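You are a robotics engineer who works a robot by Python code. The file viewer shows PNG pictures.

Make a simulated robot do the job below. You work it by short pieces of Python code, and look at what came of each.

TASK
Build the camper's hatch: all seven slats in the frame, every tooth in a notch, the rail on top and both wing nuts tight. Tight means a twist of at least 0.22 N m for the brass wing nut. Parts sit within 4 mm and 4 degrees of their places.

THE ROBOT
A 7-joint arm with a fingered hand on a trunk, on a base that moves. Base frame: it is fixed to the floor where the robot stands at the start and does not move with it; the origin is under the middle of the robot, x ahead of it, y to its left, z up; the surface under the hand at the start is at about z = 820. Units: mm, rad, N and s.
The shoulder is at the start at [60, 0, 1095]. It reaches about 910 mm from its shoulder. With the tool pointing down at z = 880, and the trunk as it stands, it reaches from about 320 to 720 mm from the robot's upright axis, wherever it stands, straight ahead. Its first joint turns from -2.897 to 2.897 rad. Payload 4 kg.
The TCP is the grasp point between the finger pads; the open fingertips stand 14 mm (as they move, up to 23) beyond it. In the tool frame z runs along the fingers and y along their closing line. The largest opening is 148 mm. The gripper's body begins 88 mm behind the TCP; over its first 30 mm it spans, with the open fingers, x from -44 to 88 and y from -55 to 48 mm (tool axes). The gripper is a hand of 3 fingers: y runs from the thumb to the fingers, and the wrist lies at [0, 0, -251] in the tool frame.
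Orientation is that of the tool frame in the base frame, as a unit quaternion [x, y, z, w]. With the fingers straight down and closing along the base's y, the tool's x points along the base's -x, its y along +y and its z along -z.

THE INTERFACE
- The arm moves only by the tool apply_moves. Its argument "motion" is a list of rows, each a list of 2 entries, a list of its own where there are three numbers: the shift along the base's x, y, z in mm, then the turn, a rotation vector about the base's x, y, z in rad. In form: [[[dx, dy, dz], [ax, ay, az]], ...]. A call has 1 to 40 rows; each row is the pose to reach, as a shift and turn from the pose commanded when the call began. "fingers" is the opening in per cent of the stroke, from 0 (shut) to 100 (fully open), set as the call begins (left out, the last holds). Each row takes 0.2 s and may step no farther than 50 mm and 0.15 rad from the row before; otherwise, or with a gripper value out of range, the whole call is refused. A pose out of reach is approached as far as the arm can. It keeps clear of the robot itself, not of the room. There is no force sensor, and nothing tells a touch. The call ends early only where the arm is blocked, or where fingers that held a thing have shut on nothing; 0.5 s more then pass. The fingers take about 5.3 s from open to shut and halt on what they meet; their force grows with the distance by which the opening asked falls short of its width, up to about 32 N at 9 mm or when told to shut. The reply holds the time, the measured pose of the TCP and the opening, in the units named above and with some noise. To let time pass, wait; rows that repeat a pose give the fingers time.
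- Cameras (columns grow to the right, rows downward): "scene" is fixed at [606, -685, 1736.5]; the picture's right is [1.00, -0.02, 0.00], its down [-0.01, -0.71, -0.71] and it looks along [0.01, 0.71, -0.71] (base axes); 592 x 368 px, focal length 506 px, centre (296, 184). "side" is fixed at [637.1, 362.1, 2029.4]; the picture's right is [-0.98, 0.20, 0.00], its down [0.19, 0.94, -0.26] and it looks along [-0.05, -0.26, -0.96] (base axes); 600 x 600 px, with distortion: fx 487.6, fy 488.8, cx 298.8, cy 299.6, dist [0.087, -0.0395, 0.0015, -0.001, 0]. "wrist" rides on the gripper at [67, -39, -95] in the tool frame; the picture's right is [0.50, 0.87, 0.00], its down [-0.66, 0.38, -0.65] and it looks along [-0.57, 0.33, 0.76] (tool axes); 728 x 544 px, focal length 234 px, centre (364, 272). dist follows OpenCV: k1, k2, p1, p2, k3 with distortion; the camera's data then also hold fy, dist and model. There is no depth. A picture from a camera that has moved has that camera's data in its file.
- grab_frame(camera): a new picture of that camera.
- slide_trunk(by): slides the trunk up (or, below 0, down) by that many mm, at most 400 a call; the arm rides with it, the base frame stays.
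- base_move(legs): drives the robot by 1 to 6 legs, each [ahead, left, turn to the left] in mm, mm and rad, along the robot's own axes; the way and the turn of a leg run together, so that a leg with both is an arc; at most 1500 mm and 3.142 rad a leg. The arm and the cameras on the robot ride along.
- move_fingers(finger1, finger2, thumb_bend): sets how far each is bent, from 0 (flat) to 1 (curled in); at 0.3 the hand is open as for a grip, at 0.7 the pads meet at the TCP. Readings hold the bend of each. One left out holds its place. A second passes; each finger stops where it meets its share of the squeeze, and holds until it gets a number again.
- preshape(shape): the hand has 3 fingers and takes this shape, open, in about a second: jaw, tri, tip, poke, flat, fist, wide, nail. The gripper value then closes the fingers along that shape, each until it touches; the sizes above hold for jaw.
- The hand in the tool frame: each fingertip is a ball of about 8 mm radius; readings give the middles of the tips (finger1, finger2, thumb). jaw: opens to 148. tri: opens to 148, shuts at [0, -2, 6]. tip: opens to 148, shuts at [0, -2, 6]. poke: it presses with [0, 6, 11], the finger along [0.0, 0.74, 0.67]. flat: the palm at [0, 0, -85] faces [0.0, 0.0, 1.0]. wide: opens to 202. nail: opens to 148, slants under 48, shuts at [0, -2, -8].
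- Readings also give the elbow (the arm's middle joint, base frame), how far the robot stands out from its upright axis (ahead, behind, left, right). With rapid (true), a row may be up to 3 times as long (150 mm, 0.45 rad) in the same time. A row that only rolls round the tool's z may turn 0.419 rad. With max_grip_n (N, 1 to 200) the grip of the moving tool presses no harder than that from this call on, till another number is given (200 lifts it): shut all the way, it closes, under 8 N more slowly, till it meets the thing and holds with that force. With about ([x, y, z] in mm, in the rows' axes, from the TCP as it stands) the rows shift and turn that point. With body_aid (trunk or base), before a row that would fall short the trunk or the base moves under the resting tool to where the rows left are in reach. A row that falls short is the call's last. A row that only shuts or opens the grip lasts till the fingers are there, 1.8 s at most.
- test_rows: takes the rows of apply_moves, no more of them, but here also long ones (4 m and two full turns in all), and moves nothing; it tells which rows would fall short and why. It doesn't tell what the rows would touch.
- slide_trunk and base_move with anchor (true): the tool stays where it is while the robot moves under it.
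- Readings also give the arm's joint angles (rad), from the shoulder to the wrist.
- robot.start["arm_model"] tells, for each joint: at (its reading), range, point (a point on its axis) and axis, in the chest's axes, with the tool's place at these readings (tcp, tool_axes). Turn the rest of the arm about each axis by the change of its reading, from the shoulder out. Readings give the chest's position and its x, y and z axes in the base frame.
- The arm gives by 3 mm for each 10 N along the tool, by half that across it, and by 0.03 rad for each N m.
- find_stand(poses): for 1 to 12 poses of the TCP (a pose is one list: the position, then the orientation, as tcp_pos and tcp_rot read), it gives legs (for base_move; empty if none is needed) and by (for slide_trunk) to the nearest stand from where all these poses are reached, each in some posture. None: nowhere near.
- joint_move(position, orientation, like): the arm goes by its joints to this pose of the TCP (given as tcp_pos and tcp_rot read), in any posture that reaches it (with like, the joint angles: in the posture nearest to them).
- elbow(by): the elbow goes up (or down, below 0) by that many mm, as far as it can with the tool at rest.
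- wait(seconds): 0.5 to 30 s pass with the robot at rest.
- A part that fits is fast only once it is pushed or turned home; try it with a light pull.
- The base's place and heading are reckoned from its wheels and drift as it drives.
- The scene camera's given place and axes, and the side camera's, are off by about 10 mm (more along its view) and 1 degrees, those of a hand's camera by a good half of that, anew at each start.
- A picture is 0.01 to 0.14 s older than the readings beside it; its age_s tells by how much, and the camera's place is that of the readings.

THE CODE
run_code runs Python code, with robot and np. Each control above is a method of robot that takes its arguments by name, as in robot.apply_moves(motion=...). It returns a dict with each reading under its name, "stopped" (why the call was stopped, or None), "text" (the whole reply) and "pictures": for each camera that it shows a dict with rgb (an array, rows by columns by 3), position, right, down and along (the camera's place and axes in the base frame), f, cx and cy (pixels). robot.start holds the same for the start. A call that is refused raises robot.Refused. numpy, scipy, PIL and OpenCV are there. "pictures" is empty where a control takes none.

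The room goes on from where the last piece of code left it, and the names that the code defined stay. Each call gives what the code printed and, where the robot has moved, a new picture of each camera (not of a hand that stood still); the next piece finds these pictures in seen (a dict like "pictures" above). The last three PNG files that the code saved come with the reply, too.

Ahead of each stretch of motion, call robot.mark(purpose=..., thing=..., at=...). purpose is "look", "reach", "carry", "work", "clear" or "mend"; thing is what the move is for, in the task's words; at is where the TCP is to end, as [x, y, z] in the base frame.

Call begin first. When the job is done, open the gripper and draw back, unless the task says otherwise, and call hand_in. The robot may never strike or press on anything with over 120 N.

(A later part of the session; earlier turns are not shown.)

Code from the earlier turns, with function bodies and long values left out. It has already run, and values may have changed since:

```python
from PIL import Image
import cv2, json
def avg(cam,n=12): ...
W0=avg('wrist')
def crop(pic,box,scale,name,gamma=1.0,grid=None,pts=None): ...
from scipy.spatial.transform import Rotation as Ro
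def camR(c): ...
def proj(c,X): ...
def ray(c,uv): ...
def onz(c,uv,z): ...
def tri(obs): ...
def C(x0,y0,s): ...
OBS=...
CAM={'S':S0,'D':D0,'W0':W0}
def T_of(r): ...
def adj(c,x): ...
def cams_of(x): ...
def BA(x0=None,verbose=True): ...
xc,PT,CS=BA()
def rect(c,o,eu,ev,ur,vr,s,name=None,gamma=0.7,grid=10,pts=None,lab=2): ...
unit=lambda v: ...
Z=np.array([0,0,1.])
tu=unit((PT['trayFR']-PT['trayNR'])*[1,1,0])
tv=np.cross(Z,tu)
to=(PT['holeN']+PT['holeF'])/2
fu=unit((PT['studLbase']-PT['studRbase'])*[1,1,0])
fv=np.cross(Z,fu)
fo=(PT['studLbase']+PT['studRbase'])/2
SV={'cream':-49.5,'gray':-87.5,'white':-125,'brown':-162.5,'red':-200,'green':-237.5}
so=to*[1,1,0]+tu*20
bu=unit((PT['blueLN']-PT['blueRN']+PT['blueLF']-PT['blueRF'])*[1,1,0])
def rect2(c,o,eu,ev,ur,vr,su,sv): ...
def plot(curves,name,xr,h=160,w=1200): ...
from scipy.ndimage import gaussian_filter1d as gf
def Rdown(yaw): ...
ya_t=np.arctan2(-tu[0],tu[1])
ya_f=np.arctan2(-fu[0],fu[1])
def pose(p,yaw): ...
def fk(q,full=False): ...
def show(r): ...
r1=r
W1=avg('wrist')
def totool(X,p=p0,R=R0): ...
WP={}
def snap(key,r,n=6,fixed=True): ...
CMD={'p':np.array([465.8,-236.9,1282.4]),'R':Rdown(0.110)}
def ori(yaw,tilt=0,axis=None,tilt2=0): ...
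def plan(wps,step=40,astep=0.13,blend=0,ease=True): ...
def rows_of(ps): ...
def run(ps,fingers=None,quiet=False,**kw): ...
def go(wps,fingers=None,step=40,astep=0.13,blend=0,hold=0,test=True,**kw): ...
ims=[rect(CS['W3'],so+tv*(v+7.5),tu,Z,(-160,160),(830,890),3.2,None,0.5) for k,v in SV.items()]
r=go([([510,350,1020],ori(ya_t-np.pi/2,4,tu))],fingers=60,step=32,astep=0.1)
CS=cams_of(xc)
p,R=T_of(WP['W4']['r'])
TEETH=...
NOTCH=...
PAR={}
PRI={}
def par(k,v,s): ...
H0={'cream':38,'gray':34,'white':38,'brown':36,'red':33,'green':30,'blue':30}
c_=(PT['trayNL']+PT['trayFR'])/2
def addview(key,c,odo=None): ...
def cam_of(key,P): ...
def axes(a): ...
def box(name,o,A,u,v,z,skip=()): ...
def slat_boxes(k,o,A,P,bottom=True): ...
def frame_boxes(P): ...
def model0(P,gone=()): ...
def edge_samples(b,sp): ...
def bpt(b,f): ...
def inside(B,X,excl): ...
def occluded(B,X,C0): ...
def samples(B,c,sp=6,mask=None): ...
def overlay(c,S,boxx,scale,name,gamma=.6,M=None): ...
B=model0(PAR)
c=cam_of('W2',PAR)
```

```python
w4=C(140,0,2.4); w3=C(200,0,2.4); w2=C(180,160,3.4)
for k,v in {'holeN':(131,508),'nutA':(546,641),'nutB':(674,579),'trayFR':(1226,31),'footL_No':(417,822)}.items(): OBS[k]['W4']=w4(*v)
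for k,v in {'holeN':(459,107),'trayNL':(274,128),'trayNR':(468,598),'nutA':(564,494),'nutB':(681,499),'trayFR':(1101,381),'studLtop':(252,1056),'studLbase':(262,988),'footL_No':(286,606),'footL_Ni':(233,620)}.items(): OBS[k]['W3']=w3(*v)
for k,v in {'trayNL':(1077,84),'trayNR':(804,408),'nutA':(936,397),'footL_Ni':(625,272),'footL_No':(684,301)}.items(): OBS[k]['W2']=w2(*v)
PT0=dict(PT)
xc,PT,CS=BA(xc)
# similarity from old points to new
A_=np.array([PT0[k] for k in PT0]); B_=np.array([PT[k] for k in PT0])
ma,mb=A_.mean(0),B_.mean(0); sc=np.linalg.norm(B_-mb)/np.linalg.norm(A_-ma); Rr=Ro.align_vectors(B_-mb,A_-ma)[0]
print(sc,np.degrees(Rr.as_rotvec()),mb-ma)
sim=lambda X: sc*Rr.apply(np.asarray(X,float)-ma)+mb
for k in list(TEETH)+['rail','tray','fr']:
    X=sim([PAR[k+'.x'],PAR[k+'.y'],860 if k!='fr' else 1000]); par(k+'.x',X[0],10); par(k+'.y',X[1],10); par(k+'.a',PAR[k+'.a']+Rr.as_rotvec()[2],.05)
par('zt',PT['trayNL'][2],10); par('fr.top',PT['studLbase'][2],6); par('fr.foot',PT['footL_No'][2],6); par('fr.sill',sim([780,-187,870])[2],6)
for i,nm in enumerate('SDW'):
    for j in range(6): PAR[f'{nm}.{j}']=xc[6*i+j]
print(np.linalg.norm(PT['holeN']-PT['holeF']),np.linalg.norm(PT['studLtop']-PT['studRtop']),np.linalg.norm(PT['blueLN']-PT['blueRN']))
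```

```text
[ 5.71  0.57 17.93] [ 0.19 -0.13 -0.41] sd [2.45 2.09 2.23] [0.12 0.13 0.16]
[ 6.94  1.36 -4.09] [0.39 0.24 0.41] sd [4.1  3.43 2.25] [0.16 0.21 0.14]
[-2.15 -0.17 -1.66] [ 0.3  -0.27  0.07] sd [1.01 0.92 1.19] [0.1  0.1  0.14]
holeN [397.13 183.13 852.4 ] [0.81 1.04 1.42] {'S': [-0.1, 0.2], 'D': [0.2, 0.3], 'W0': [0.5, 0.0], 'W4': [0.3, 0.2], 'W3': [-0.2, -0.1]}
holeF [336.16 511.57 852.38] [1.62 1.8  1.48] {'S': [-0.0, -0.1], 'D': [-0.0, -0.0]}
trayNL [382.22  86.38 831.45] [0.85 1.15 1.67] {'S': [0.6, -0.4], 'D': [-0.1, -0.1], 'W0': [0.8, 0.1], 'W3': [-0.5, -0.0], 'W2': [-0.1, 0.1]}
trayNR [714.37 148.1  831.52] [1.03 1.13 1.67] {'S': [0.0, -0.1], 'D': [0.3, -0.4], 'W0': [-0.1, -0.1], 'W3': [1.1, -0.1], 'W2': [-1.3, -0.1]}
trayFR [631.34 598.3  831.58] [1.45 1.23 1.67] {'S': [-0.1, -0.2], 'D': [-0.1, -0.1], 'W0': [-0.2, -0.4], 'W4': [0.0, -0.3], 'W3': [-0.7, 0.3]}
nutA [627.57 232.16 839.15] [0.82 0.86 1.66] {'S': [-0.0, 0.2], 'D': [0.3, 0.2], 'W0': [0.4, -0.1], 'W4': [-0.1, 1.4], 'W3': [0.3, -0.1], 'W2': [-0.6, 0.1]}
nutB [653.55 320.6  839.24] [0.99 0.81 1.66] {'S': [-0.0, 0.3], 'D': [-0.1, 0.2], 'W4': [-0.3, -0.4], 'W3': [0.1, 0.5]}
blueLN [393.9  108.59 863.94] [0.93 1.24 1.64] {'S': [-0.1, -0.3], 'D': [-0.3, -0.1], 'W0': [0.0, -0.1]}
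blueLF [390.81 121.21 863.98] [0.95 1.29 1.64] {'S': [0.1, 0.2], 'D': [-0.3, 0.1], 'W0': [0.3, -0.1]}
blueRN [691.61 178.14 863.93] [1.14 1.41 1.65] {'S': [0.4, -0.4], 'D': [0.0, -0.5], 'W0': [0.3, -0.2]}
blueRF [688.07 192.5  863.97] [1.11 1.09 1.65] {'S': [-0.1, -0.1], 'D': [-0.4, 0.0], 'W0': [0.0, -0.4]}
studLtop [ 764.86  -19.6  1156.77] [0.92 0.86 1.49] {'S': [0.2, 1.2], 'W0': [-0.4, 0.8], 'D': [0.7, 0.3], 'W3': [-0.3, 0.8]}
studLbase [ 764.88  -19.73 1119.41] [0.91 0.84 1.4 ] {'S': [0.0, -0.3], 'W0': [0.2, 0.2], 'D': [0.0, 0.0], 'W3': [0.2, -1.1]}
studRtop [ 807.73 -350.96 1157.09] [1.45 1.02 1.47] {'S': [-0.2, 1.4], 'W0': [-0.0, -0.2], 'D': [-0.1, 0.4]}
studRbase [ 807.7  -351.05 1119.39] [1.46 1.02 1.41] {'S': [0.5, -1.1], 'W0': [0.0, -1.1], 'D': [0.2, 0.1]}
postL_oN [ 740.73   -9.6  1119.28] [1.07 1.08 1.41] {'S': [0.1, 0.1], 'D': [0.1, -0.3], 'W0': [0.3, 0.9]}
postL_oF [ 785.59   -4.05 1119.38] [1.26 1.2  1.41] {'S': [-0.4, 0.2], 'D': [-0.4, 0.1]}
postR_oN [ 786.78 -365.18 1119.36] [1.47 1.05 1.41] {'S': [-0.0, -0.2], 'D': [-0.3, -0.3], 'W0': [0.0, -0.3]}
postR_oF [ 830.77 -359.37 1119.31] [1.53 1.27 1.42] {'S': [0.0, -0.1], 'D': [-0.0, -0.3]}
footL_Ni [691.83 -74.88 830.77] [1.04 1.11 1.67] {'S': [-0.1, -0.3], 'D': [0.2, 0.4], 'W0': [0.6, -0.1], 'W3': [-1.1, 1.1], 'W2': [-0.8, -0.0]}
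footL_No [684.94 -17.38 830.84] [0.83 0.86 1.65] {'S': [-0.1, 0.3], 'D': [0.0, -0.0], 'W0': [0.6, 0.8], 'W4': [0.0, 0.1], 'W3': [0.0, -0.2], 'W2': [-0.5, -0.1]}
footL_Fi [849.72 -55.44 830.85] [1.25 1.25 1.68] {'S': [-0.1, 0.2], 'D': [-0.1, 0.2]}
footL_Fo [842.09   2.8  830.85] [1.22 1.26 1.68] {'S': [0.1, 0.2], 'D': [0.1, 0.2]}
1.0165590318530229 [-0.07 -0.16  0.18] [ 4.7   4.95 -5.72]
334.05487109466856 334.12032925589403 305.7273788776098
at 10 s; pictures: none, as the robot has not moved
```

```python
for k,v in {'L':305,'rail.L':366,'rail.W':45,'tray.L':457,'tray.W':338,'fr.out':181,'fr.in':143.5,'fr.gb':155.5,'fr.W':45,'fr.fL':159,'fr.fi':123,'fr.fo':181,'fr.t':101.6,'fr.su':167}.items(): par(k,v,PRI[k][1])
for k in TEETH:
    TEETH[k]=[(s_*1.0166,w*1.0166) for s_,w in TEETH[k]]; NOTCH[k]=[(s_*1.0166,w*1.0166) for s_,w in NOTCH[k]]
    for i,(s_,w_) in enumerate(TEETH[k]): par(f'{k}.t{i}',s_,2)
W0['r']=robot.start; W1['r']=r1
CT={'position':np.array([67.3,-38.9,-95.3]),'right':np.array([.5,.866,0]),'down':np.array([-.6557,.3786,-.6533]),'along':np.array([-.5658,.3266,.7571]),'f':234.,'cx':364.,'cy':272.}
FD=np.array([[.866,.5,0],[-.866,.5,0],[0,-1,0]])
def finger_chain(tip,i):
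    r=np.hypot(tip[0],tip[1]); ang=np.radians(np.interp(r,[8,25,52,82,120],[-8,-6,-4,12,40]))
    dj=np.array([r-25.5*np.sin(ang),tip[2]-25.5*np.cos(ang)]); b=np.array([36,-94.]); l1,l2=53,32.8
    d=dj-b; D=min(np.linalg.norm(d),l1+l2-.01); a=np.arctan2(d[0],d[1])+np.arccos((l1*l1+D*D-l2*l2)/(2*l1*D))
    mj=b+l1*np.array([np.sin(a),np.cos(a)])
    return [FD[i]*q[0]+Z*q[1] for q in (b,mj,dj,np.array([r,tip[2]]))]
def finger_mask(c,P=None):
    ct=adj(CT,np.array([PAR[f'W.{j}'] for j in range(6)]))
    h,w=544,728; u,v=np.meshgrid(np.arange(0,w,2),np.arange(0,h,2)); D=np.stack([(u-364)/234,(v-272)/234,np.ones_like(u)],-1)@camR(ct); D/=np.linalg.norm(D,axis=2)[...,None]
    m=np.zeros(u.shape,bool)
    for i,tip in enumerate(c['r']['fingertips']):
        ch=finger_chain(tip,i)
        for a,b,rad in ((ch[0],ch[1],17),(ch[1],ch[2],14.5),(ch[2],ch[3],13)):
            for t in np.linspace(0,1,9):
                q=a+(b-a)*t-ct['position']; dq=D@q; m|=(dq>0)&(q@q-dq**2<rad**2)
    m|=v>455
    return cv2.resize(m.astype(np.uint8),(w,h),interpolation=cv2.INTER_NEAREST)
def measure(c,S,rad=2.5,thr=5,half=1.5):
    ds=np.arange(-rad-1,rad+1.01,.25); img=c['f32'] if 'f32' in c else c['rgb'].astype(np.float32)
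    prof=0
    for a in np.linspace(-half,half,5):
        xy=(S['uv'][:,None]+S['t'][:,None]*a+S['n'][:,None]*ds[None,:,None]).astype(np.float32)
        prof=prof+cv2.remap(img,xy[...,0],xy[...,1],cv2.INTER_CUBIC)/5
    g=np.linalg.norm(gf(prof,2.0,axis=1,order=1,mode='nearest'),axis=2)*4
    pk=(g[:,1:-1]>g[:,:-2])&(g[:,1:-1]>=g[:,2:])&(np.abs(ds[1:-1])<=rad)&(g[:,1:-1]>thr)
    sc=pk*np.sqrt(g[:,1:-1])*np.exp(-.5*(ds[1:-1]/(rad*.7))**2); i=sc.argmax(1)+1; k=np.arange(len(i))
    ok=sc.max(1)>0; a,b,d=g[k,i-1],g[k,i],g[k,i+1]
    off=ds[i]+.25*.5*(a-d)/np.minimum(a-2*b+d,-1e-6)
    return off,ok,b
from scipy.spatial import cKDTree
def collect(views,P,rad,sp=6,sep=2.2):
    Ms={}
    for key,mf in views.items():
        c=cam_of(key,P); B=mf(P)
        if key[0]=='W' and 'mask' not in CAM[key]: CAM[key]['mask']=finger_mask(CAM[key])
        S=samples(B,c,sp,CAM[key].get('mask'))
        bad=np.zeros(len(S['uv']),bool)
        for a,b in cKDTree(S['uv']).query_pairs(7):
            if S['e'][a]!=S['e'][b] and abs(S['t'][a]@S['t'][b])>.9:
                dn=abs((S['uv'][a]-S['uv'][b])@S['n'][a])
                if .02<dn<sep: bad[a]=bad[b]=True
        off,ok,g=measure(c,S,rad); ok&=~bad
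        S={k:v[ok] for k,v in S.items()}; S['m']=S['uv']+S['n']*off[ok,None]; S['g']=g[ok]; S['off']=off[ok]
        cnt=np.bincount(S['e']); S['sig']=np.sqrt(.25**2+.2**2*cnt[S['e']])
        Ms[key]=S
    return Ms
def fit(views,free,rads=(3,2,1.2),extra=None,P=None,sp=6,verbose=True,sep=2.2):
    P=PAR if P is None else P
    for rad in rads:
        Ms=collect(views,P,rad,sp,sep)
        def eres(Q):
            out={}; cache={}
            for key,S in Ms.items():
                mf=views[key]
                if id(mf) not in cache:
                    B=mf(Q); cache[id(mf)]=[np.array([b[k] for b in B]) for k in ('o','lo','hi','A')]
                o,lo,hi,A=cache[id(mf)]; j=S['j']
                X=o[j]+np.einsum('ni,nij->nj',lo[j]+S['f']*(hi[j]-lo[j]),A[j])
                out[key]=((proj(cam_of(key,Q),X)-S['m'])*S['n']).sum(1)
            return out
        for it in range(3):
            e0=eres(P); s_=max(.4,rad/3*(1 if it==0 else .6)); Wt={k:1/Ms[k]['sig']/np.sqrt(1+(e0[k]/s_)**2) for k in e0}
            def res(Q):
                e=eres(Q); return np.concatenate([e[k]*Wt[k] for k in e]+[[(Q[k]-PRI[k][0])/PRI[k][1] for k in free]]+([extra(Q)] if extra else []))
            r0=res(P); J=np.zeros((len(r0),len(free)))
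            for i,k in enumerate(free):
                h=PRI[k][1]*1e-3; Q=dict(P); Q[k]+=h; J[:,i]=(res(Q)-r0)/h
            Hs=J.T@J; dx=-np.linalg.solve(Hs,J.T@r0)
            for k,d in zip(free,dx): P[k]+=d
    e=eres(P); sd=dict(zip(free,np.sqrt(np.diag(np.linalg.inv(Hs)))))
    if verbose: print({k:(len(v),round(float(np.sqrt(np.mean(v**2))),2)) for k,v in e.items()})
    for k in e: Ms[k]['res']=e[k]
    return sd,Ms
def pp(keys,sd=None,P=None):
    P=PAR if P is None else P
    isang=lambda k: PRI[k][1]<.2
    print('  '.join(f"{k}={np.degrees(P[k]) if isang(k) else P[k]:.2f}"+(f"±{np.degrees(sd[k]) if isang(k) else sd[k]:.2f}" if sd and k in sd else '') for k in keys))
VIEWS={k:model0 for k in ('S','D','W0','W1','W2','W3','W4')}
import time; t0=time.time()
sd,Ms=fit(VIEWS,list(PAR),rads=(3,2,1.2)); print(time.time()-t0); pp(list(PAR),sd)
overlay(CAM['W4'],samples(model0(PAR),cam_of('W4',PAR),6,CAM['W4']['mask']),(140,0,680,480),2.4,'a.png',M=Ms['W4']['m'])
overlay(CAM['W3'],samples(model0(PAR),cam_of('W3',PAR),6,CAM['W3']['mask']),(200,0,728,460),2.4,'b.png',M=Ms['W3']['m'])
```

```text
{'S': (1247, 0.21), 'D': (1123, 0.24), 'W0': (758, 0.25), 'W1': (806, 0.26), 'W2': (724, 0.25), 'W3': (1298, 0.27), 'W4': (1069, 0.28)}
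3.7703185081481934
cream.x=414.89±1.41  cream.y=378.02±1.47  cream.a=10.23±0.18  cream.h=37.32±0.34  gray.x=452.32±1.38  gray.y=384.95±1.39  gray.a=10.19±0.18  gray.h=34.67±0.34  white.x=489.52±1.36  white.y=391.57±1.31  white.a=10.20±0.18  white.h=39.49±0.26  brown.x=526.98±1.35  brown.y=398.44±1.25  brown.a=10.21±0.18  brown.h=39.12±0.27  red.x=564.28±1.33  red.y=405.21±1.19  red.a=10.17±0.18  red.h=33.20±0.26  green.x=601.62±1.33  green.y=410.78±1.15  green.a=10.17±0.18  green.h=29.00±0.25  blue.x=540.23±0.91  blue.y=151.59±1.04  blue.a=102.88±0.19  blue.h=31.10±0.26  cream.t0=-55.17±0.29  cream.t1=105.55±0.48  gray.t0=-29.28±0.27  white.t0=-119.89±0.32  white.t1=-70.13±0.26  brown.t0=-30.08±0.23  red.t0=-65.16±0.29  green.t0=-100.11±0.33  green.t1=-29.70±0.35  blue.t0=74.32±0.29  L=306.10±0.60  T=15.36±0.07  th=9.29±0.15  zt=831.47±2.56  rail.x=367.39±1.41  rail.y=349.34±1.57  rail.a=10.14±0.19  rail.h=21.34±0.36  rail.L=369.55±0.83  rail.W=45.03±0.22  tray.x=507.22±1.25  tray.y=343.62±1.24  tray.a=10.20±0.18  tray.L=458.91±0.93  tray.W=338.56±0.71  fr.x=784.40±1.01  fr.y=-185.75±0.73  fr.a=7.02±0.18  fr.top=1117.95±2.55  fr.sill=864.83±2.56  fr.out=179.40±0.36  fr.in=139.81±0.30  fr.gb=154.19±0.37  fr.W=44.73±0.18  fr.g=15.87±0.33  fr.foot=831.89±2.57  fr.fL=158.98±0.49  fr.fi=120.35±0.44  fr.fo=179.08±0.42  fr.t=100.24±0.44  fr.su=167.00±2.00  fr.st=1160.00±5.00  S.0=3.55±2.41  S.1=2.24±2.06  S.2=18.61±2.72  S.3=0.09±0.04  S.4=-0.23±0.13  S.5=-0.75±0.13  D.0=6.45±1.69  D.1=1.32±1.69  D.2=-4.73±3.21  D.3=0.43±0.06  D.4=0.18±0.08  D.5=0.09±0.17  W.0=-1.70±1.51  W.1=0.41±1.75  W.2=-1.96±2.24  W.3=0.10±0.05  W.4=-0.15±0.12  W.5=-0.18±0.14  W0:n0=0.05±0.50  W0:n1=0.21±0.45  W0:n2=-0.24±0.43  W0:n3=0.00±0.05  W0:n4=-0.01±0.06  W0:n5=-0.02±0.06  W0:o0=-1.64±0.98  W0:o1=2.91±1.19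  W0:o2=-0.08±0.09  W1:n0=0.05±0.49  W1:n1=0.04±0.45  W1:n2=-0.08±0.43  W1:n3=-0.02±0.05  W1:n4=-0.01±0.06  W1:n5=-0.02±0.06  W1:o0=-0.74±1.00  W1:o1=0.39±1.04  W1:o2=-0.10±0.09  W2:n0=-0.19±0.47  W2:n1=0.14±0.45  W2:n2=-0.15±0.43  W2:n3=-0.00±0.05  W2:n4=0.06±0.05  W2:n5=-0.01±0.04  W3:n0=0.19±0.40  W3:n1=-0.12±0.38  W3:n2=-0.06±0.32  W3:n3=0.03±0.05  W3:n4=0.02±0.04  W3:n5=-0.02±0.04  W4:n0=-0.13±0.46  W4:n1=-0.26±0.44  W4:n2=0.52±0.40  W4:n3=-0.01±0.05  W4:n4=-0.07±0.05  W4:n5=0.06±0.05
at 10 s; pictures: a.png, b.png
```

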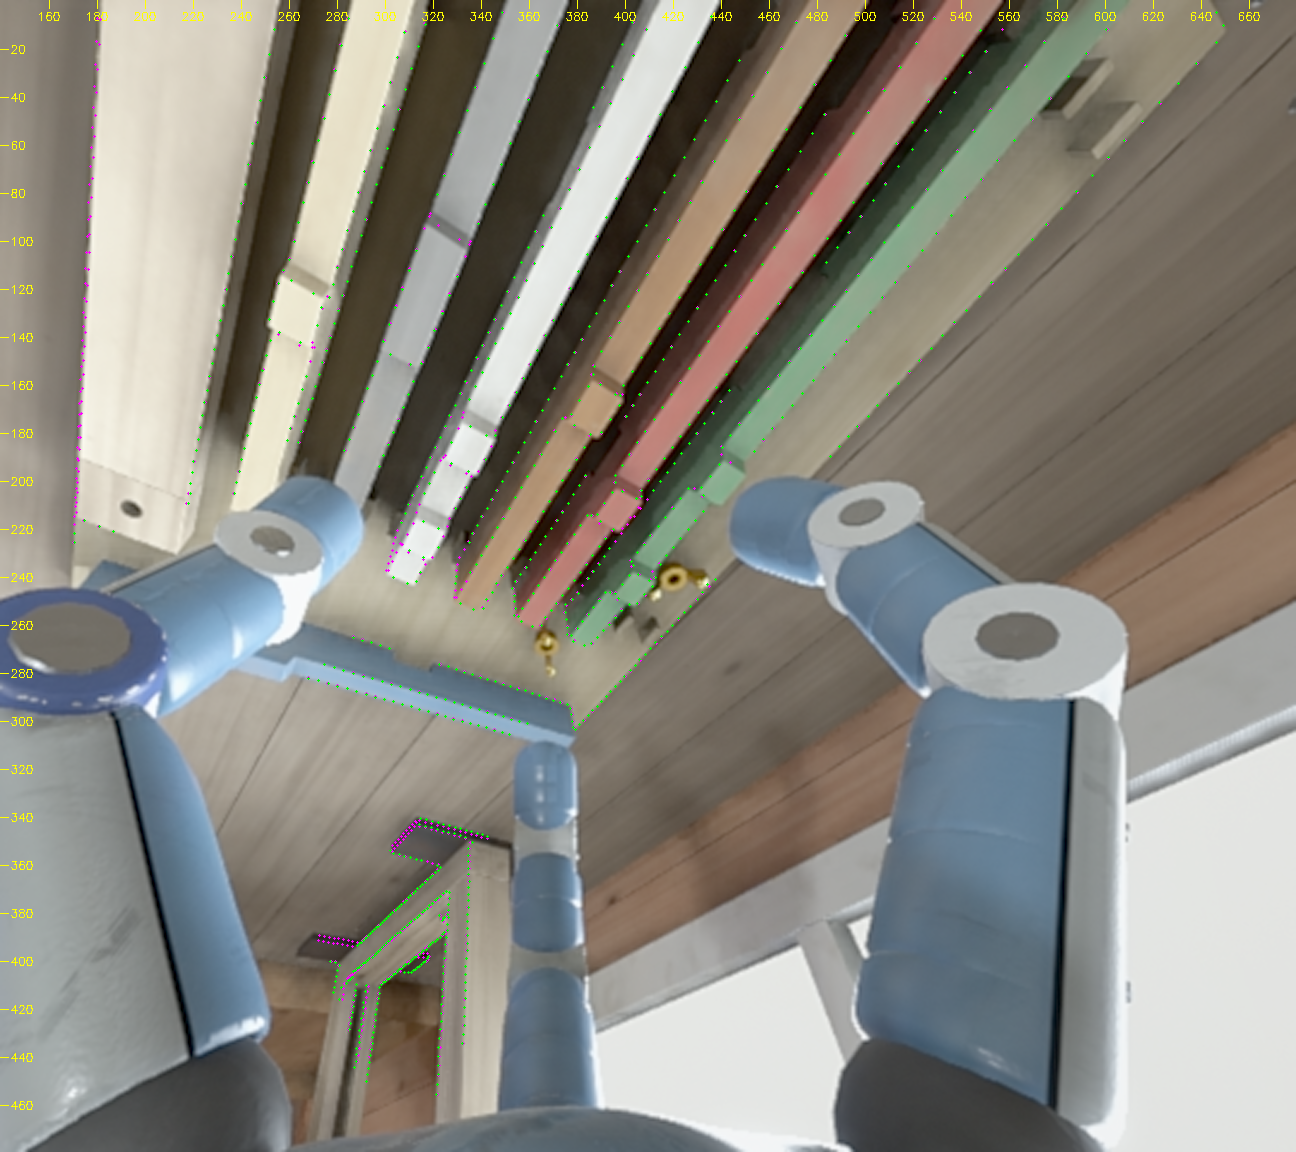

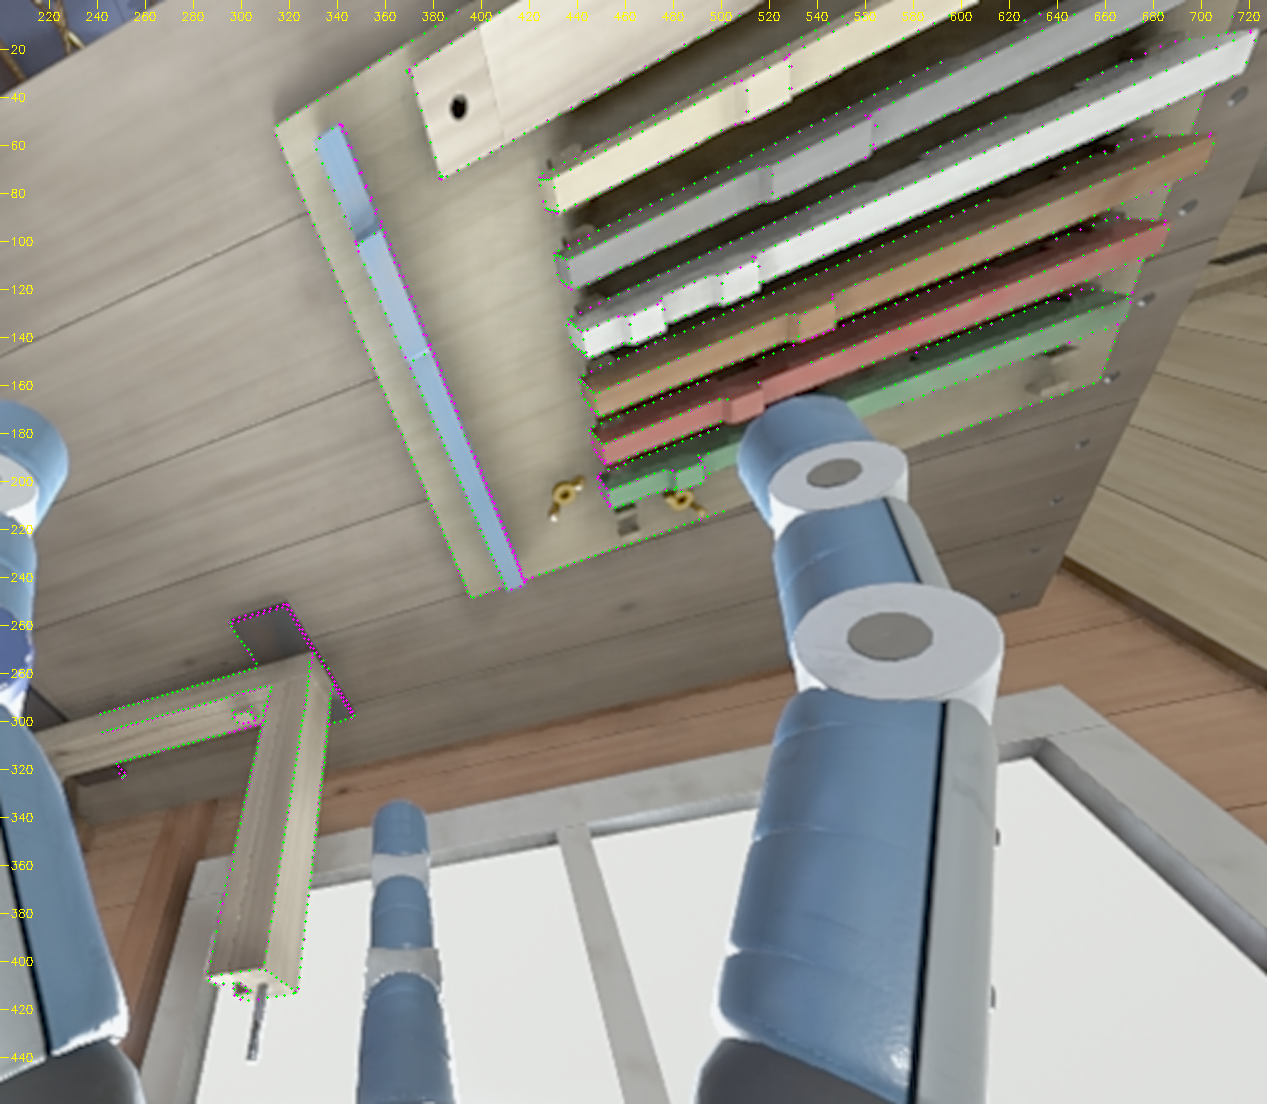

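```python
def upd():
    global ya_t,ya_f,tu,tv,tn,fu,fv,fn,fo
    ya_t=PAR['tray.a']; ya_f=PAR['fr.a']; tu,tv,_=axes(ya_t); fu,fv,_=axes(ya_f); tn=-tv; fn=-fv; fo=np.array([PAR['fr.x'],PAR['fr.y'],0])
upd()
def ctr(k): return np.array([PAR[k+'.x'],PAR[k+'.y'],0])
r=go([(ctr('brown')+tn*5+Z*915,ori(ya_t-np.pi/2,4,tu))],fingers=22,step=16); snap('W5',r)
addview('W5',WP['W5']); VIEWS['W5']=model0
crop(WP['W5'],(200,120,520,400),4,'a.png',.7,20)
crop(WP['W5']['S'],(195,50,300,160),10,'b.png',.7,10)
```

```text
t 12.0 stopped None cmd [531.9  399.33 915.  ] err [-0.1  -1.13 -0.4 ] [-0.06  0.25  0.28] open 33.6 q [-0.777, 1.243, 0.218, 0.648, -0.269, 1.222, 0.859] trunk 0.0
  tips [[20.4, 11.5, 5.4], [-19.5, 12.2, 6.3], [0.4, -24.3, 6.1]] [0.62, 0.62, 0.61]
at 12 s; pictures: scene, wrist, side, a.png, b.png
```

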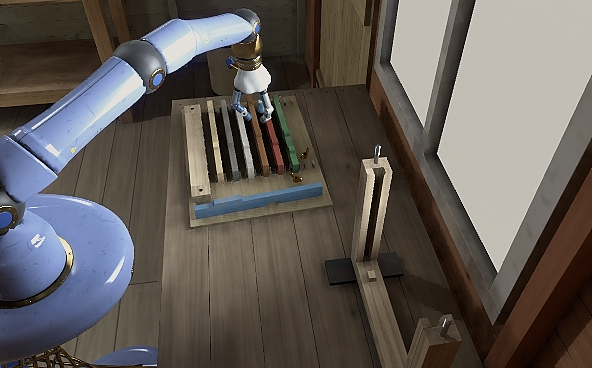

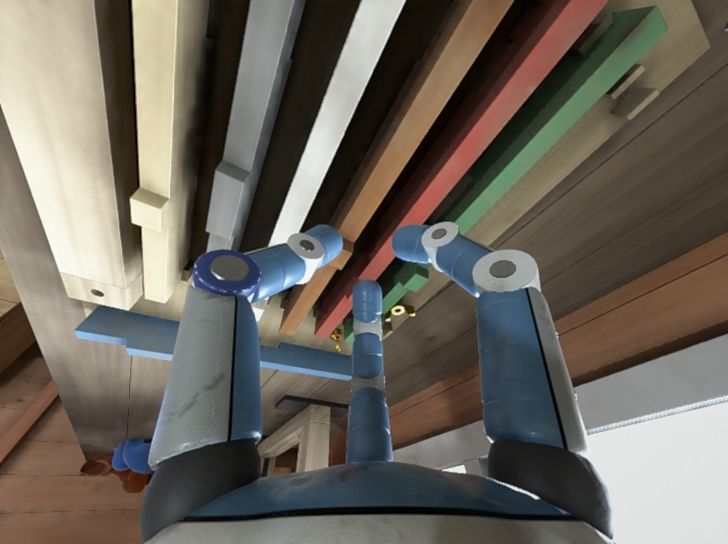

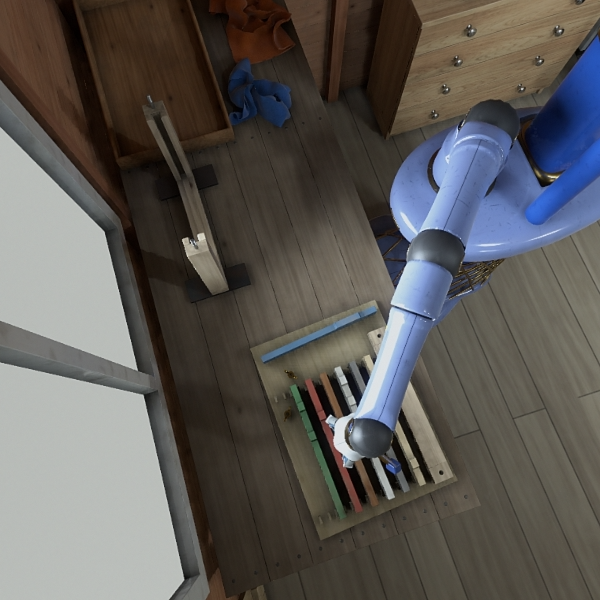

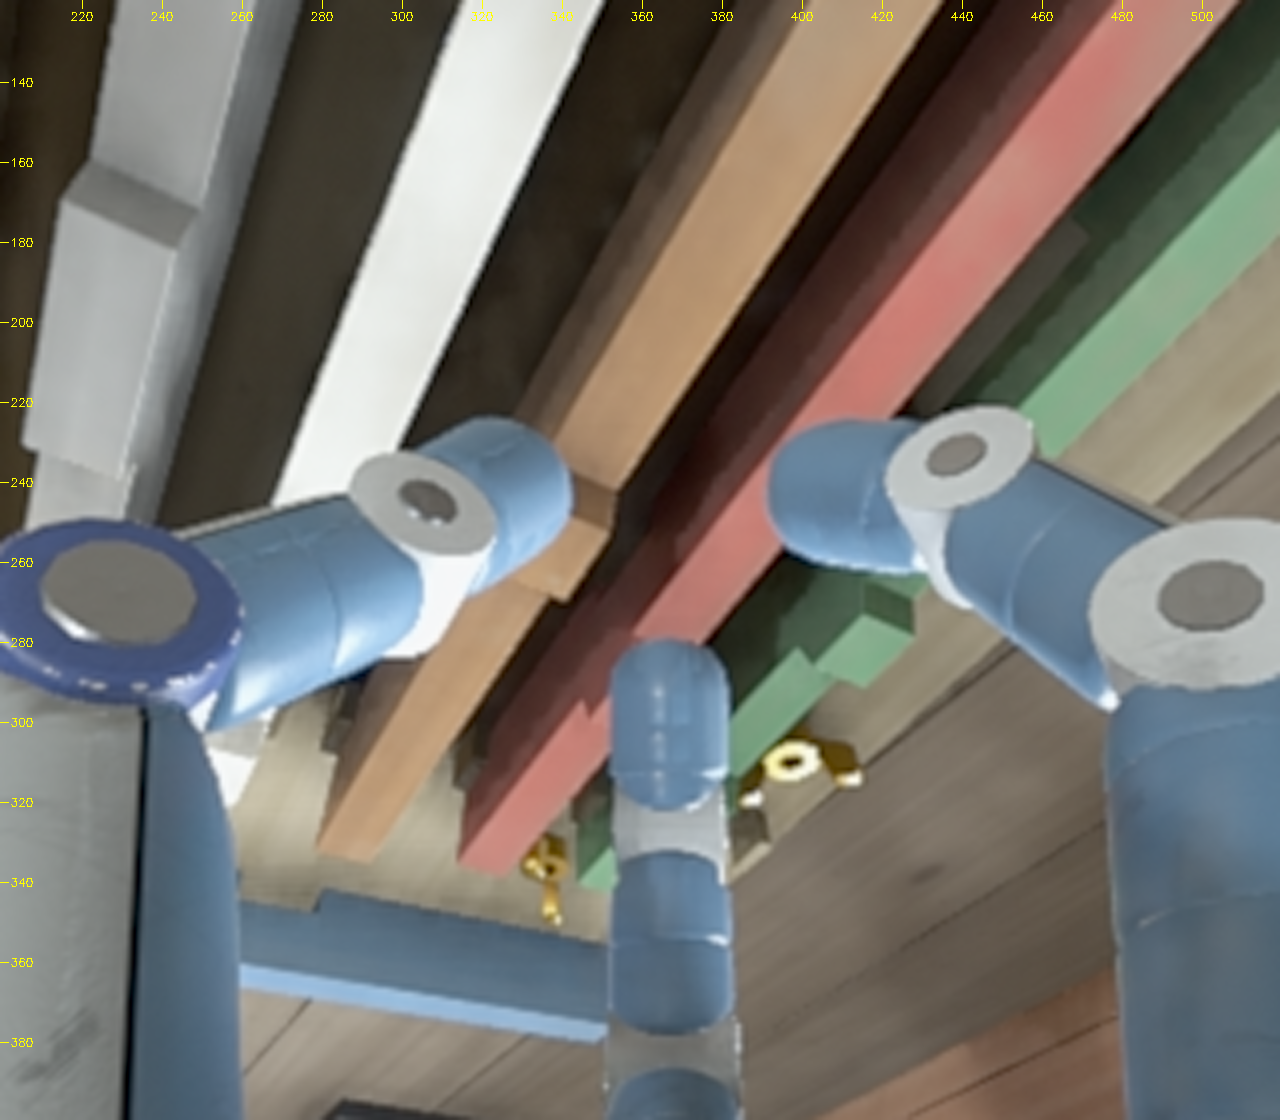

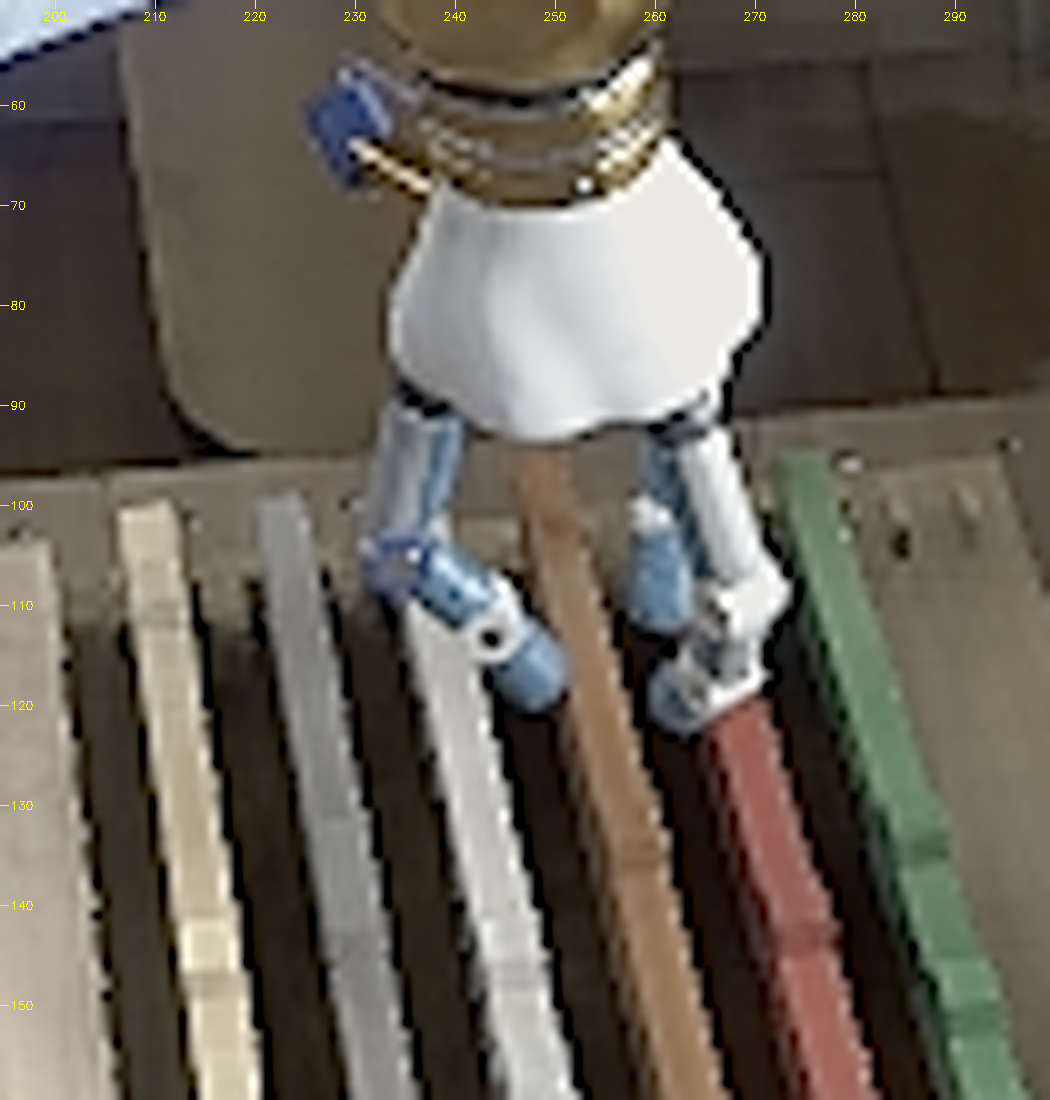

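```python
def finger_chain(tip,i):
    r=np.hypot(tip[0],tip[1]); ang=np.radians(np.interp(r,[8,25,52,82,120],[-22,-16,-4,12,40]))
    dj=np.array([r-25.5*np.sin(ang),tip[2]-25.5*np.cos(ang)]); b=np.array([36,-94.]); l1,l2=53,32.8
    d=dj-b; D=min(np.linalg.norm(d),l1+l2-.01); a=np.arctan2(d[0],d[1])+np.arccos((l1*l1+D*D-l2*l2)/(2*l1*D))
    mj=b+l1*np.array([np.sin(a),np.cos(a)])
    return [FD[i]*q[0]+Z*q[1] for q in (b,mj,dj,np.array([r,tip[2]]))]
sd,Ms=fit(VIEWS,list(PAR),rads=(3,1.5,1.2)); pp([k for k in PAR if ':' not in k or 'W5' in k],sd); upd()
def ctool(): return adj(CT,np.array([PAR[f'W.{j}'] for j in range(6)]))
ct=ctool(); w5=C(200,120,4)
def disc(uv,i,off):
    nrm=np.cross(Z,FD[i])*(1 if i==2 else -1); d=ray(ct,np.array(uv,float)); o=ct['position']; X=o+d*(off-o@nrm)/(d@nrm); return X@FD[i],X[2]
for off in (9,10,11): print(off,np.array([disc(w5(426,501),2,off),disc(w5(955,455),0,off),disc(w5(118,598),2,off+1),disc(w5(1211,595),0,off+1)]))
def draw_fingers(c,boxx,scale,name,rad=8,rr=None):
    crop(c,boxx,scale,name,.7,20); a=np.array(Image.open(name))
    for i,tip in enumerate(c['r']['fingertips']):
        X=np.array(tip,float) if rr is None else FD[i]*rr+Z*6
        v=X-ct['position']; D=np.linalg.norm(v); v/=D; e1=unit(np.cross(v,Z)); e2=np.cross(v,e1)
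        th=np.linspace(0,2*np.pi,40); k=rad*D/np.sqrt(D*D-rad*rad)
        for u in proj(ct,X+k*(np.outer(np.cos(th),e1)+np.outer(np.sin(th),e2))): cv2.circle(a,(int((u[0]-boxx[0]+.5)*scale),int((u[1]-boxx[1]+.5)*scale)),1,(255,0,255),-1)
    Image.fromarray(a).save(name)
draw_fingers(WP['W5'],(270,200,470,340),6,'a.png',8,24.3)
draw_fingers(WP['W4'],(220,180,540,360),4,'b.png',8,52.2)
draw_fingers(WP['W3'],(150,150,590,380),3,'c.png',8,82)
```

```text
{'S': (1252, 0.21), 'D': (1152, 0.23), 'W0': (760, 0.26), 'W1': (803, 0.26), 'W2': (719, 0.25), 'W3': (1289, 0.27), 'W4': (1059, 0.27), 'W5': (660, 0.31)}
cream.x=412.87±1.26  cream.y=378.22±1.39  cream.a=10.31±0.17  cream.h=37.18±0.20  gray.x=450.37±1.24  gray.y=385.17±1.30  gray.a=10.28±0.17  gray.h=35.04±0.25  white.x=487.74±1.22  white.y=391.93±1.22  white.a=10.30±0.17  white.h=39.74±0.23  brown.x=525.23±1.21  brown.y=398.80±1.15  brown.a=10.29±0.17  brown.h=39.43±0.21  red.x=562.61±1.20  red.y=405.67±1.09  red.a=10.26±0.17  red.h=33.48±0.20  green.x=599.93±1.20  green.y=411.33±1.02  green.a=10.24±0.17  green.h=29.55±0.19  blue.x=538.90±0.79  blue.y=151.38±1.01  blue.a=102.97±0.18  blue.h=31.45±0.18  cream.t0=-54.81±0.26  cream.t1=105.74±0.47  gray.t0=-29.22±0.24  white.t0=-120.11±0.29  white.t1=-70.19±0.24  brown.t0=-30.08±0.21  red.t0=-65.21±0.27  green.t0=-100.29±0.27  green.t1=-30.09±0.29  blue.t0=74.44±0.24  L=306.74±0.49  T=15.22±0.05  th=9.12±0.11  zt=830.57±2.55  rail.x=365.36±1.25  rail.y=349.45±1.50  rail.a=10.21±0.17  rail.h=21.25±0.22  rail.L=370.54±0.72  rail.W=44.89±0.16  tray.x=505.45±1.12  tray.y=343.87±1.17  tray.a=10.31±0.17  tray.L=459.98±0.76  tray.W=339.42±0.59  fr.x=784.05±0.97  fr.y=-186.36±0.65  fr.a=7.10±0.17  fr.top=1118.09±2.54  fr.sill=864.45±2.55  fr.out=179.85±0.30  fr.in=140.15±0.26  fr.gb=154.59±0.33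  fr.W=44.83±0.17  fr.g=15.86±0.33  fr.foot=831.64±2.55  fr.fL=159.36±0.45  fr.fi=120.71±0.42  fr.fo=179.47±0.37  fr.t=100.33±0.43  fr.su=167.00±2.00  fr.st=1160.00±5.00  S.0=3.33±2.33  S.1=2.58±2.05  S.2=16.12±2.50  S.3=0.10±0.04  S.4=-0.18±0.12  S.5=-0.66±0.12  D.0=8.19±1.60  D.1=1.36±1.68  D.2=-7.02±2.99  D.3=0.40±0.06  D.4=0.21±0.07  D.5=0.16±0.16  W.0=-1.99±1.50  W.1=-0.65±1.73  W.2=-3.62±2.15  W.3=0.12±0.04  W.4=-0.16±0.11  W.5=-0.11±0.13  W5:n0=0.84±0.36  W5:n1=0.32±0.37  W5:n2=-0.81±0.34  W5:n3=-0.01±0.04  W5:n4=0.06±0.04  W5:n5=-0.01±0.04
9 [[ 35.09 -16.45]
 [ 39.8  -11.4 ]
 [ 54.18 -44.39]
 [ 52.28 -43.15]]
10 [[ 35.21 -17.81]
 [ 39.78 -12.8 ]
 [ 53.97 -45.3 ]
 [ 52.06 -44.04]]
11 [[ 35.33 -19.17]
 [ 39.76 -14.19]
 [ 53.76 -46.2 ]
 [ 51.83 -44.94]]
at 12 s; pictures: a.png, b.png, c.png
```

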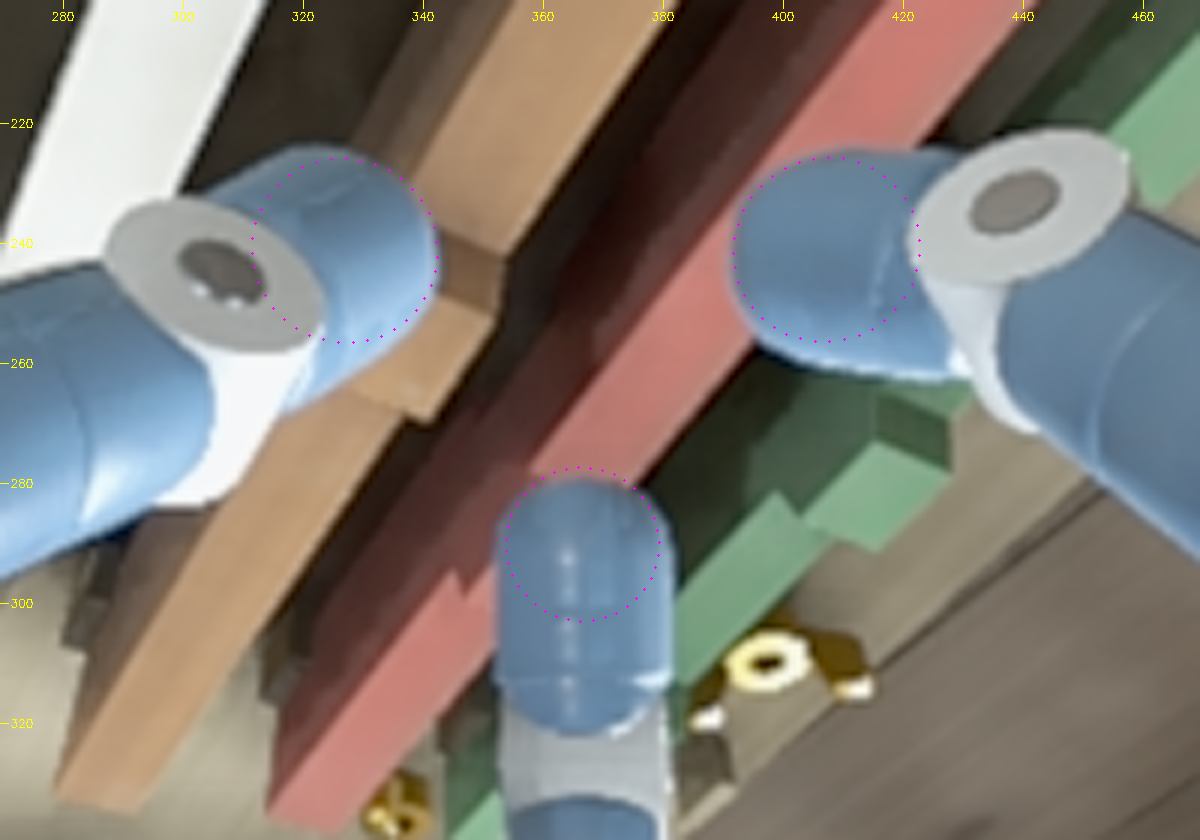

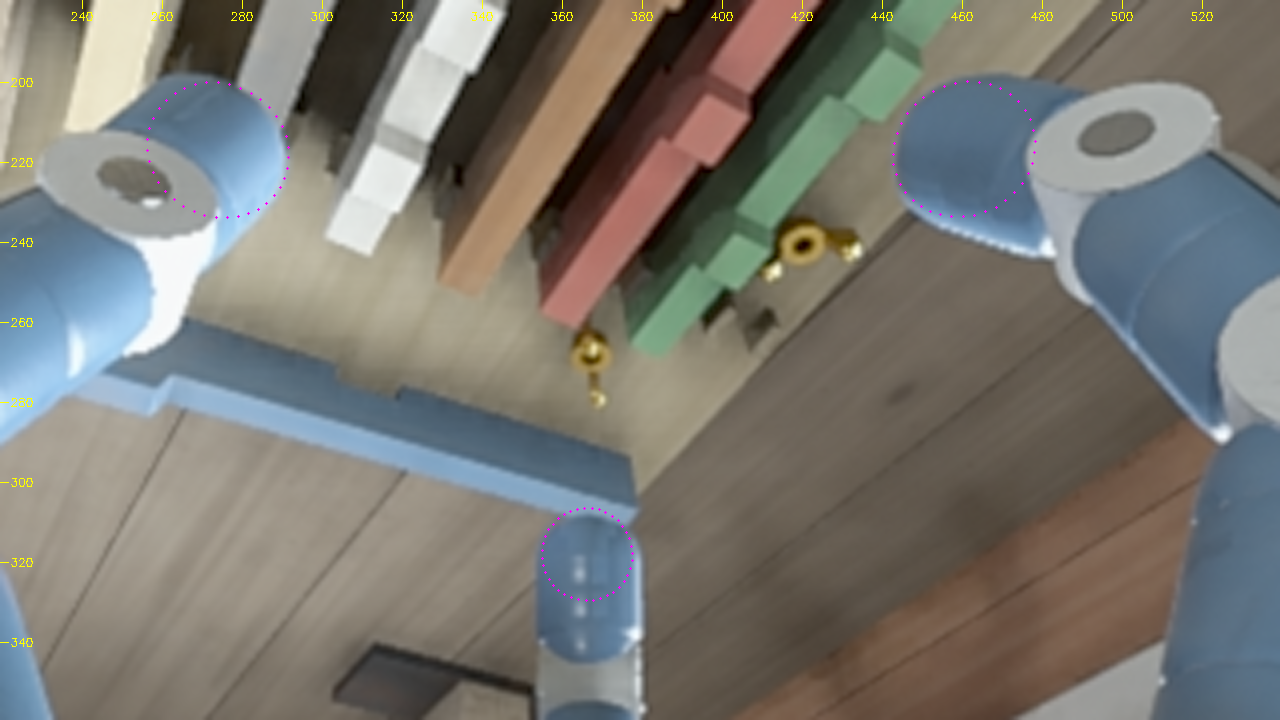

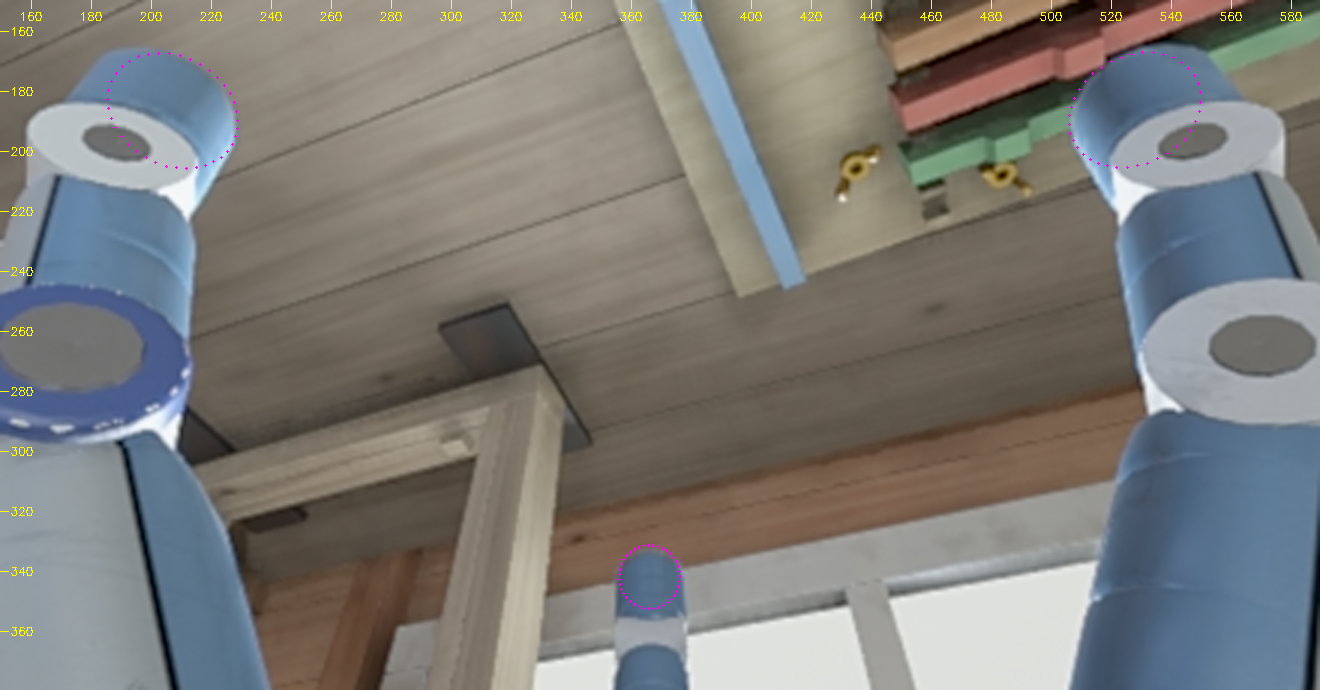

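```python
def tool_of(key,P=None):
    P=PAR if P is None else P
    c=cam_of(key,P); ct=adj(CT,np.array([P[f'W.{j}'] for j in range(6)]))
    R=camR(c).T@camR(ct); return c['position']-R@ct['position'],R
for k in ('W0','W1','W2','W3','W4','W5'):
    c=CAM[k]; p,R=T_of(c['r']); print(k,(c['position']-p)@R,np.degrees(Ro.from_matrix((camR(c)@R).T@camR(CT)).as_rotvec()), tool_of(k)[0]-p)
p,R=tool_of('W5'); print(p-CMD['p'],np.degrees((Ro.from_matrix(R)*CMD['R'].inv()).as_rotvec()))
rect(cam_of('W5',PAR),ctr('green')+Z*(PAR['zt']+12),tu,tv,(100,180),(-70,30),10,'a.png')
rect(cam_of('S',PAR),fo+fu*140,fn,Z,(-40,40),(1070,1135),10,'b.png')
rect(cam_of('D',PAR),fo-fu*140,fn,Z,(-40,40),(1070,1135),10,'c.png',.5)
```

```text
W0 [ 67.68 -39.27 -95.48] [ 0.19 -0.03  0.08] [-2.36  1.73  0.33]
W1 [ 68.73 -36.66 -94.72] [-0.08 -0.08 -0.09] [-2.95  2.09 -0.38]
W2 [ 67.56 -39.71 -96.01] [-0.13  0.03  0.02] [-0.09 -0.83  0.99]
W3 [ 69.76 -38.74 -96.4 ] [ 0.01  0.01 -0.05] [-1.62  1.8   0.82]
W4 [ 69.61 -38.66 -96.55] [ 0.1  -0.09  0.06] [-0.71  1.47  0.19]
W5 [ 67.62 -40.77 -94.98] [ 0.02 -0.03 -0.07] [-1.54  0.67  0.42]
[-1.65 -0.46  0.02] [-0.12  0.3   0.3 ]
at 12 s; pictures: a.png, b.png, c.png
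```

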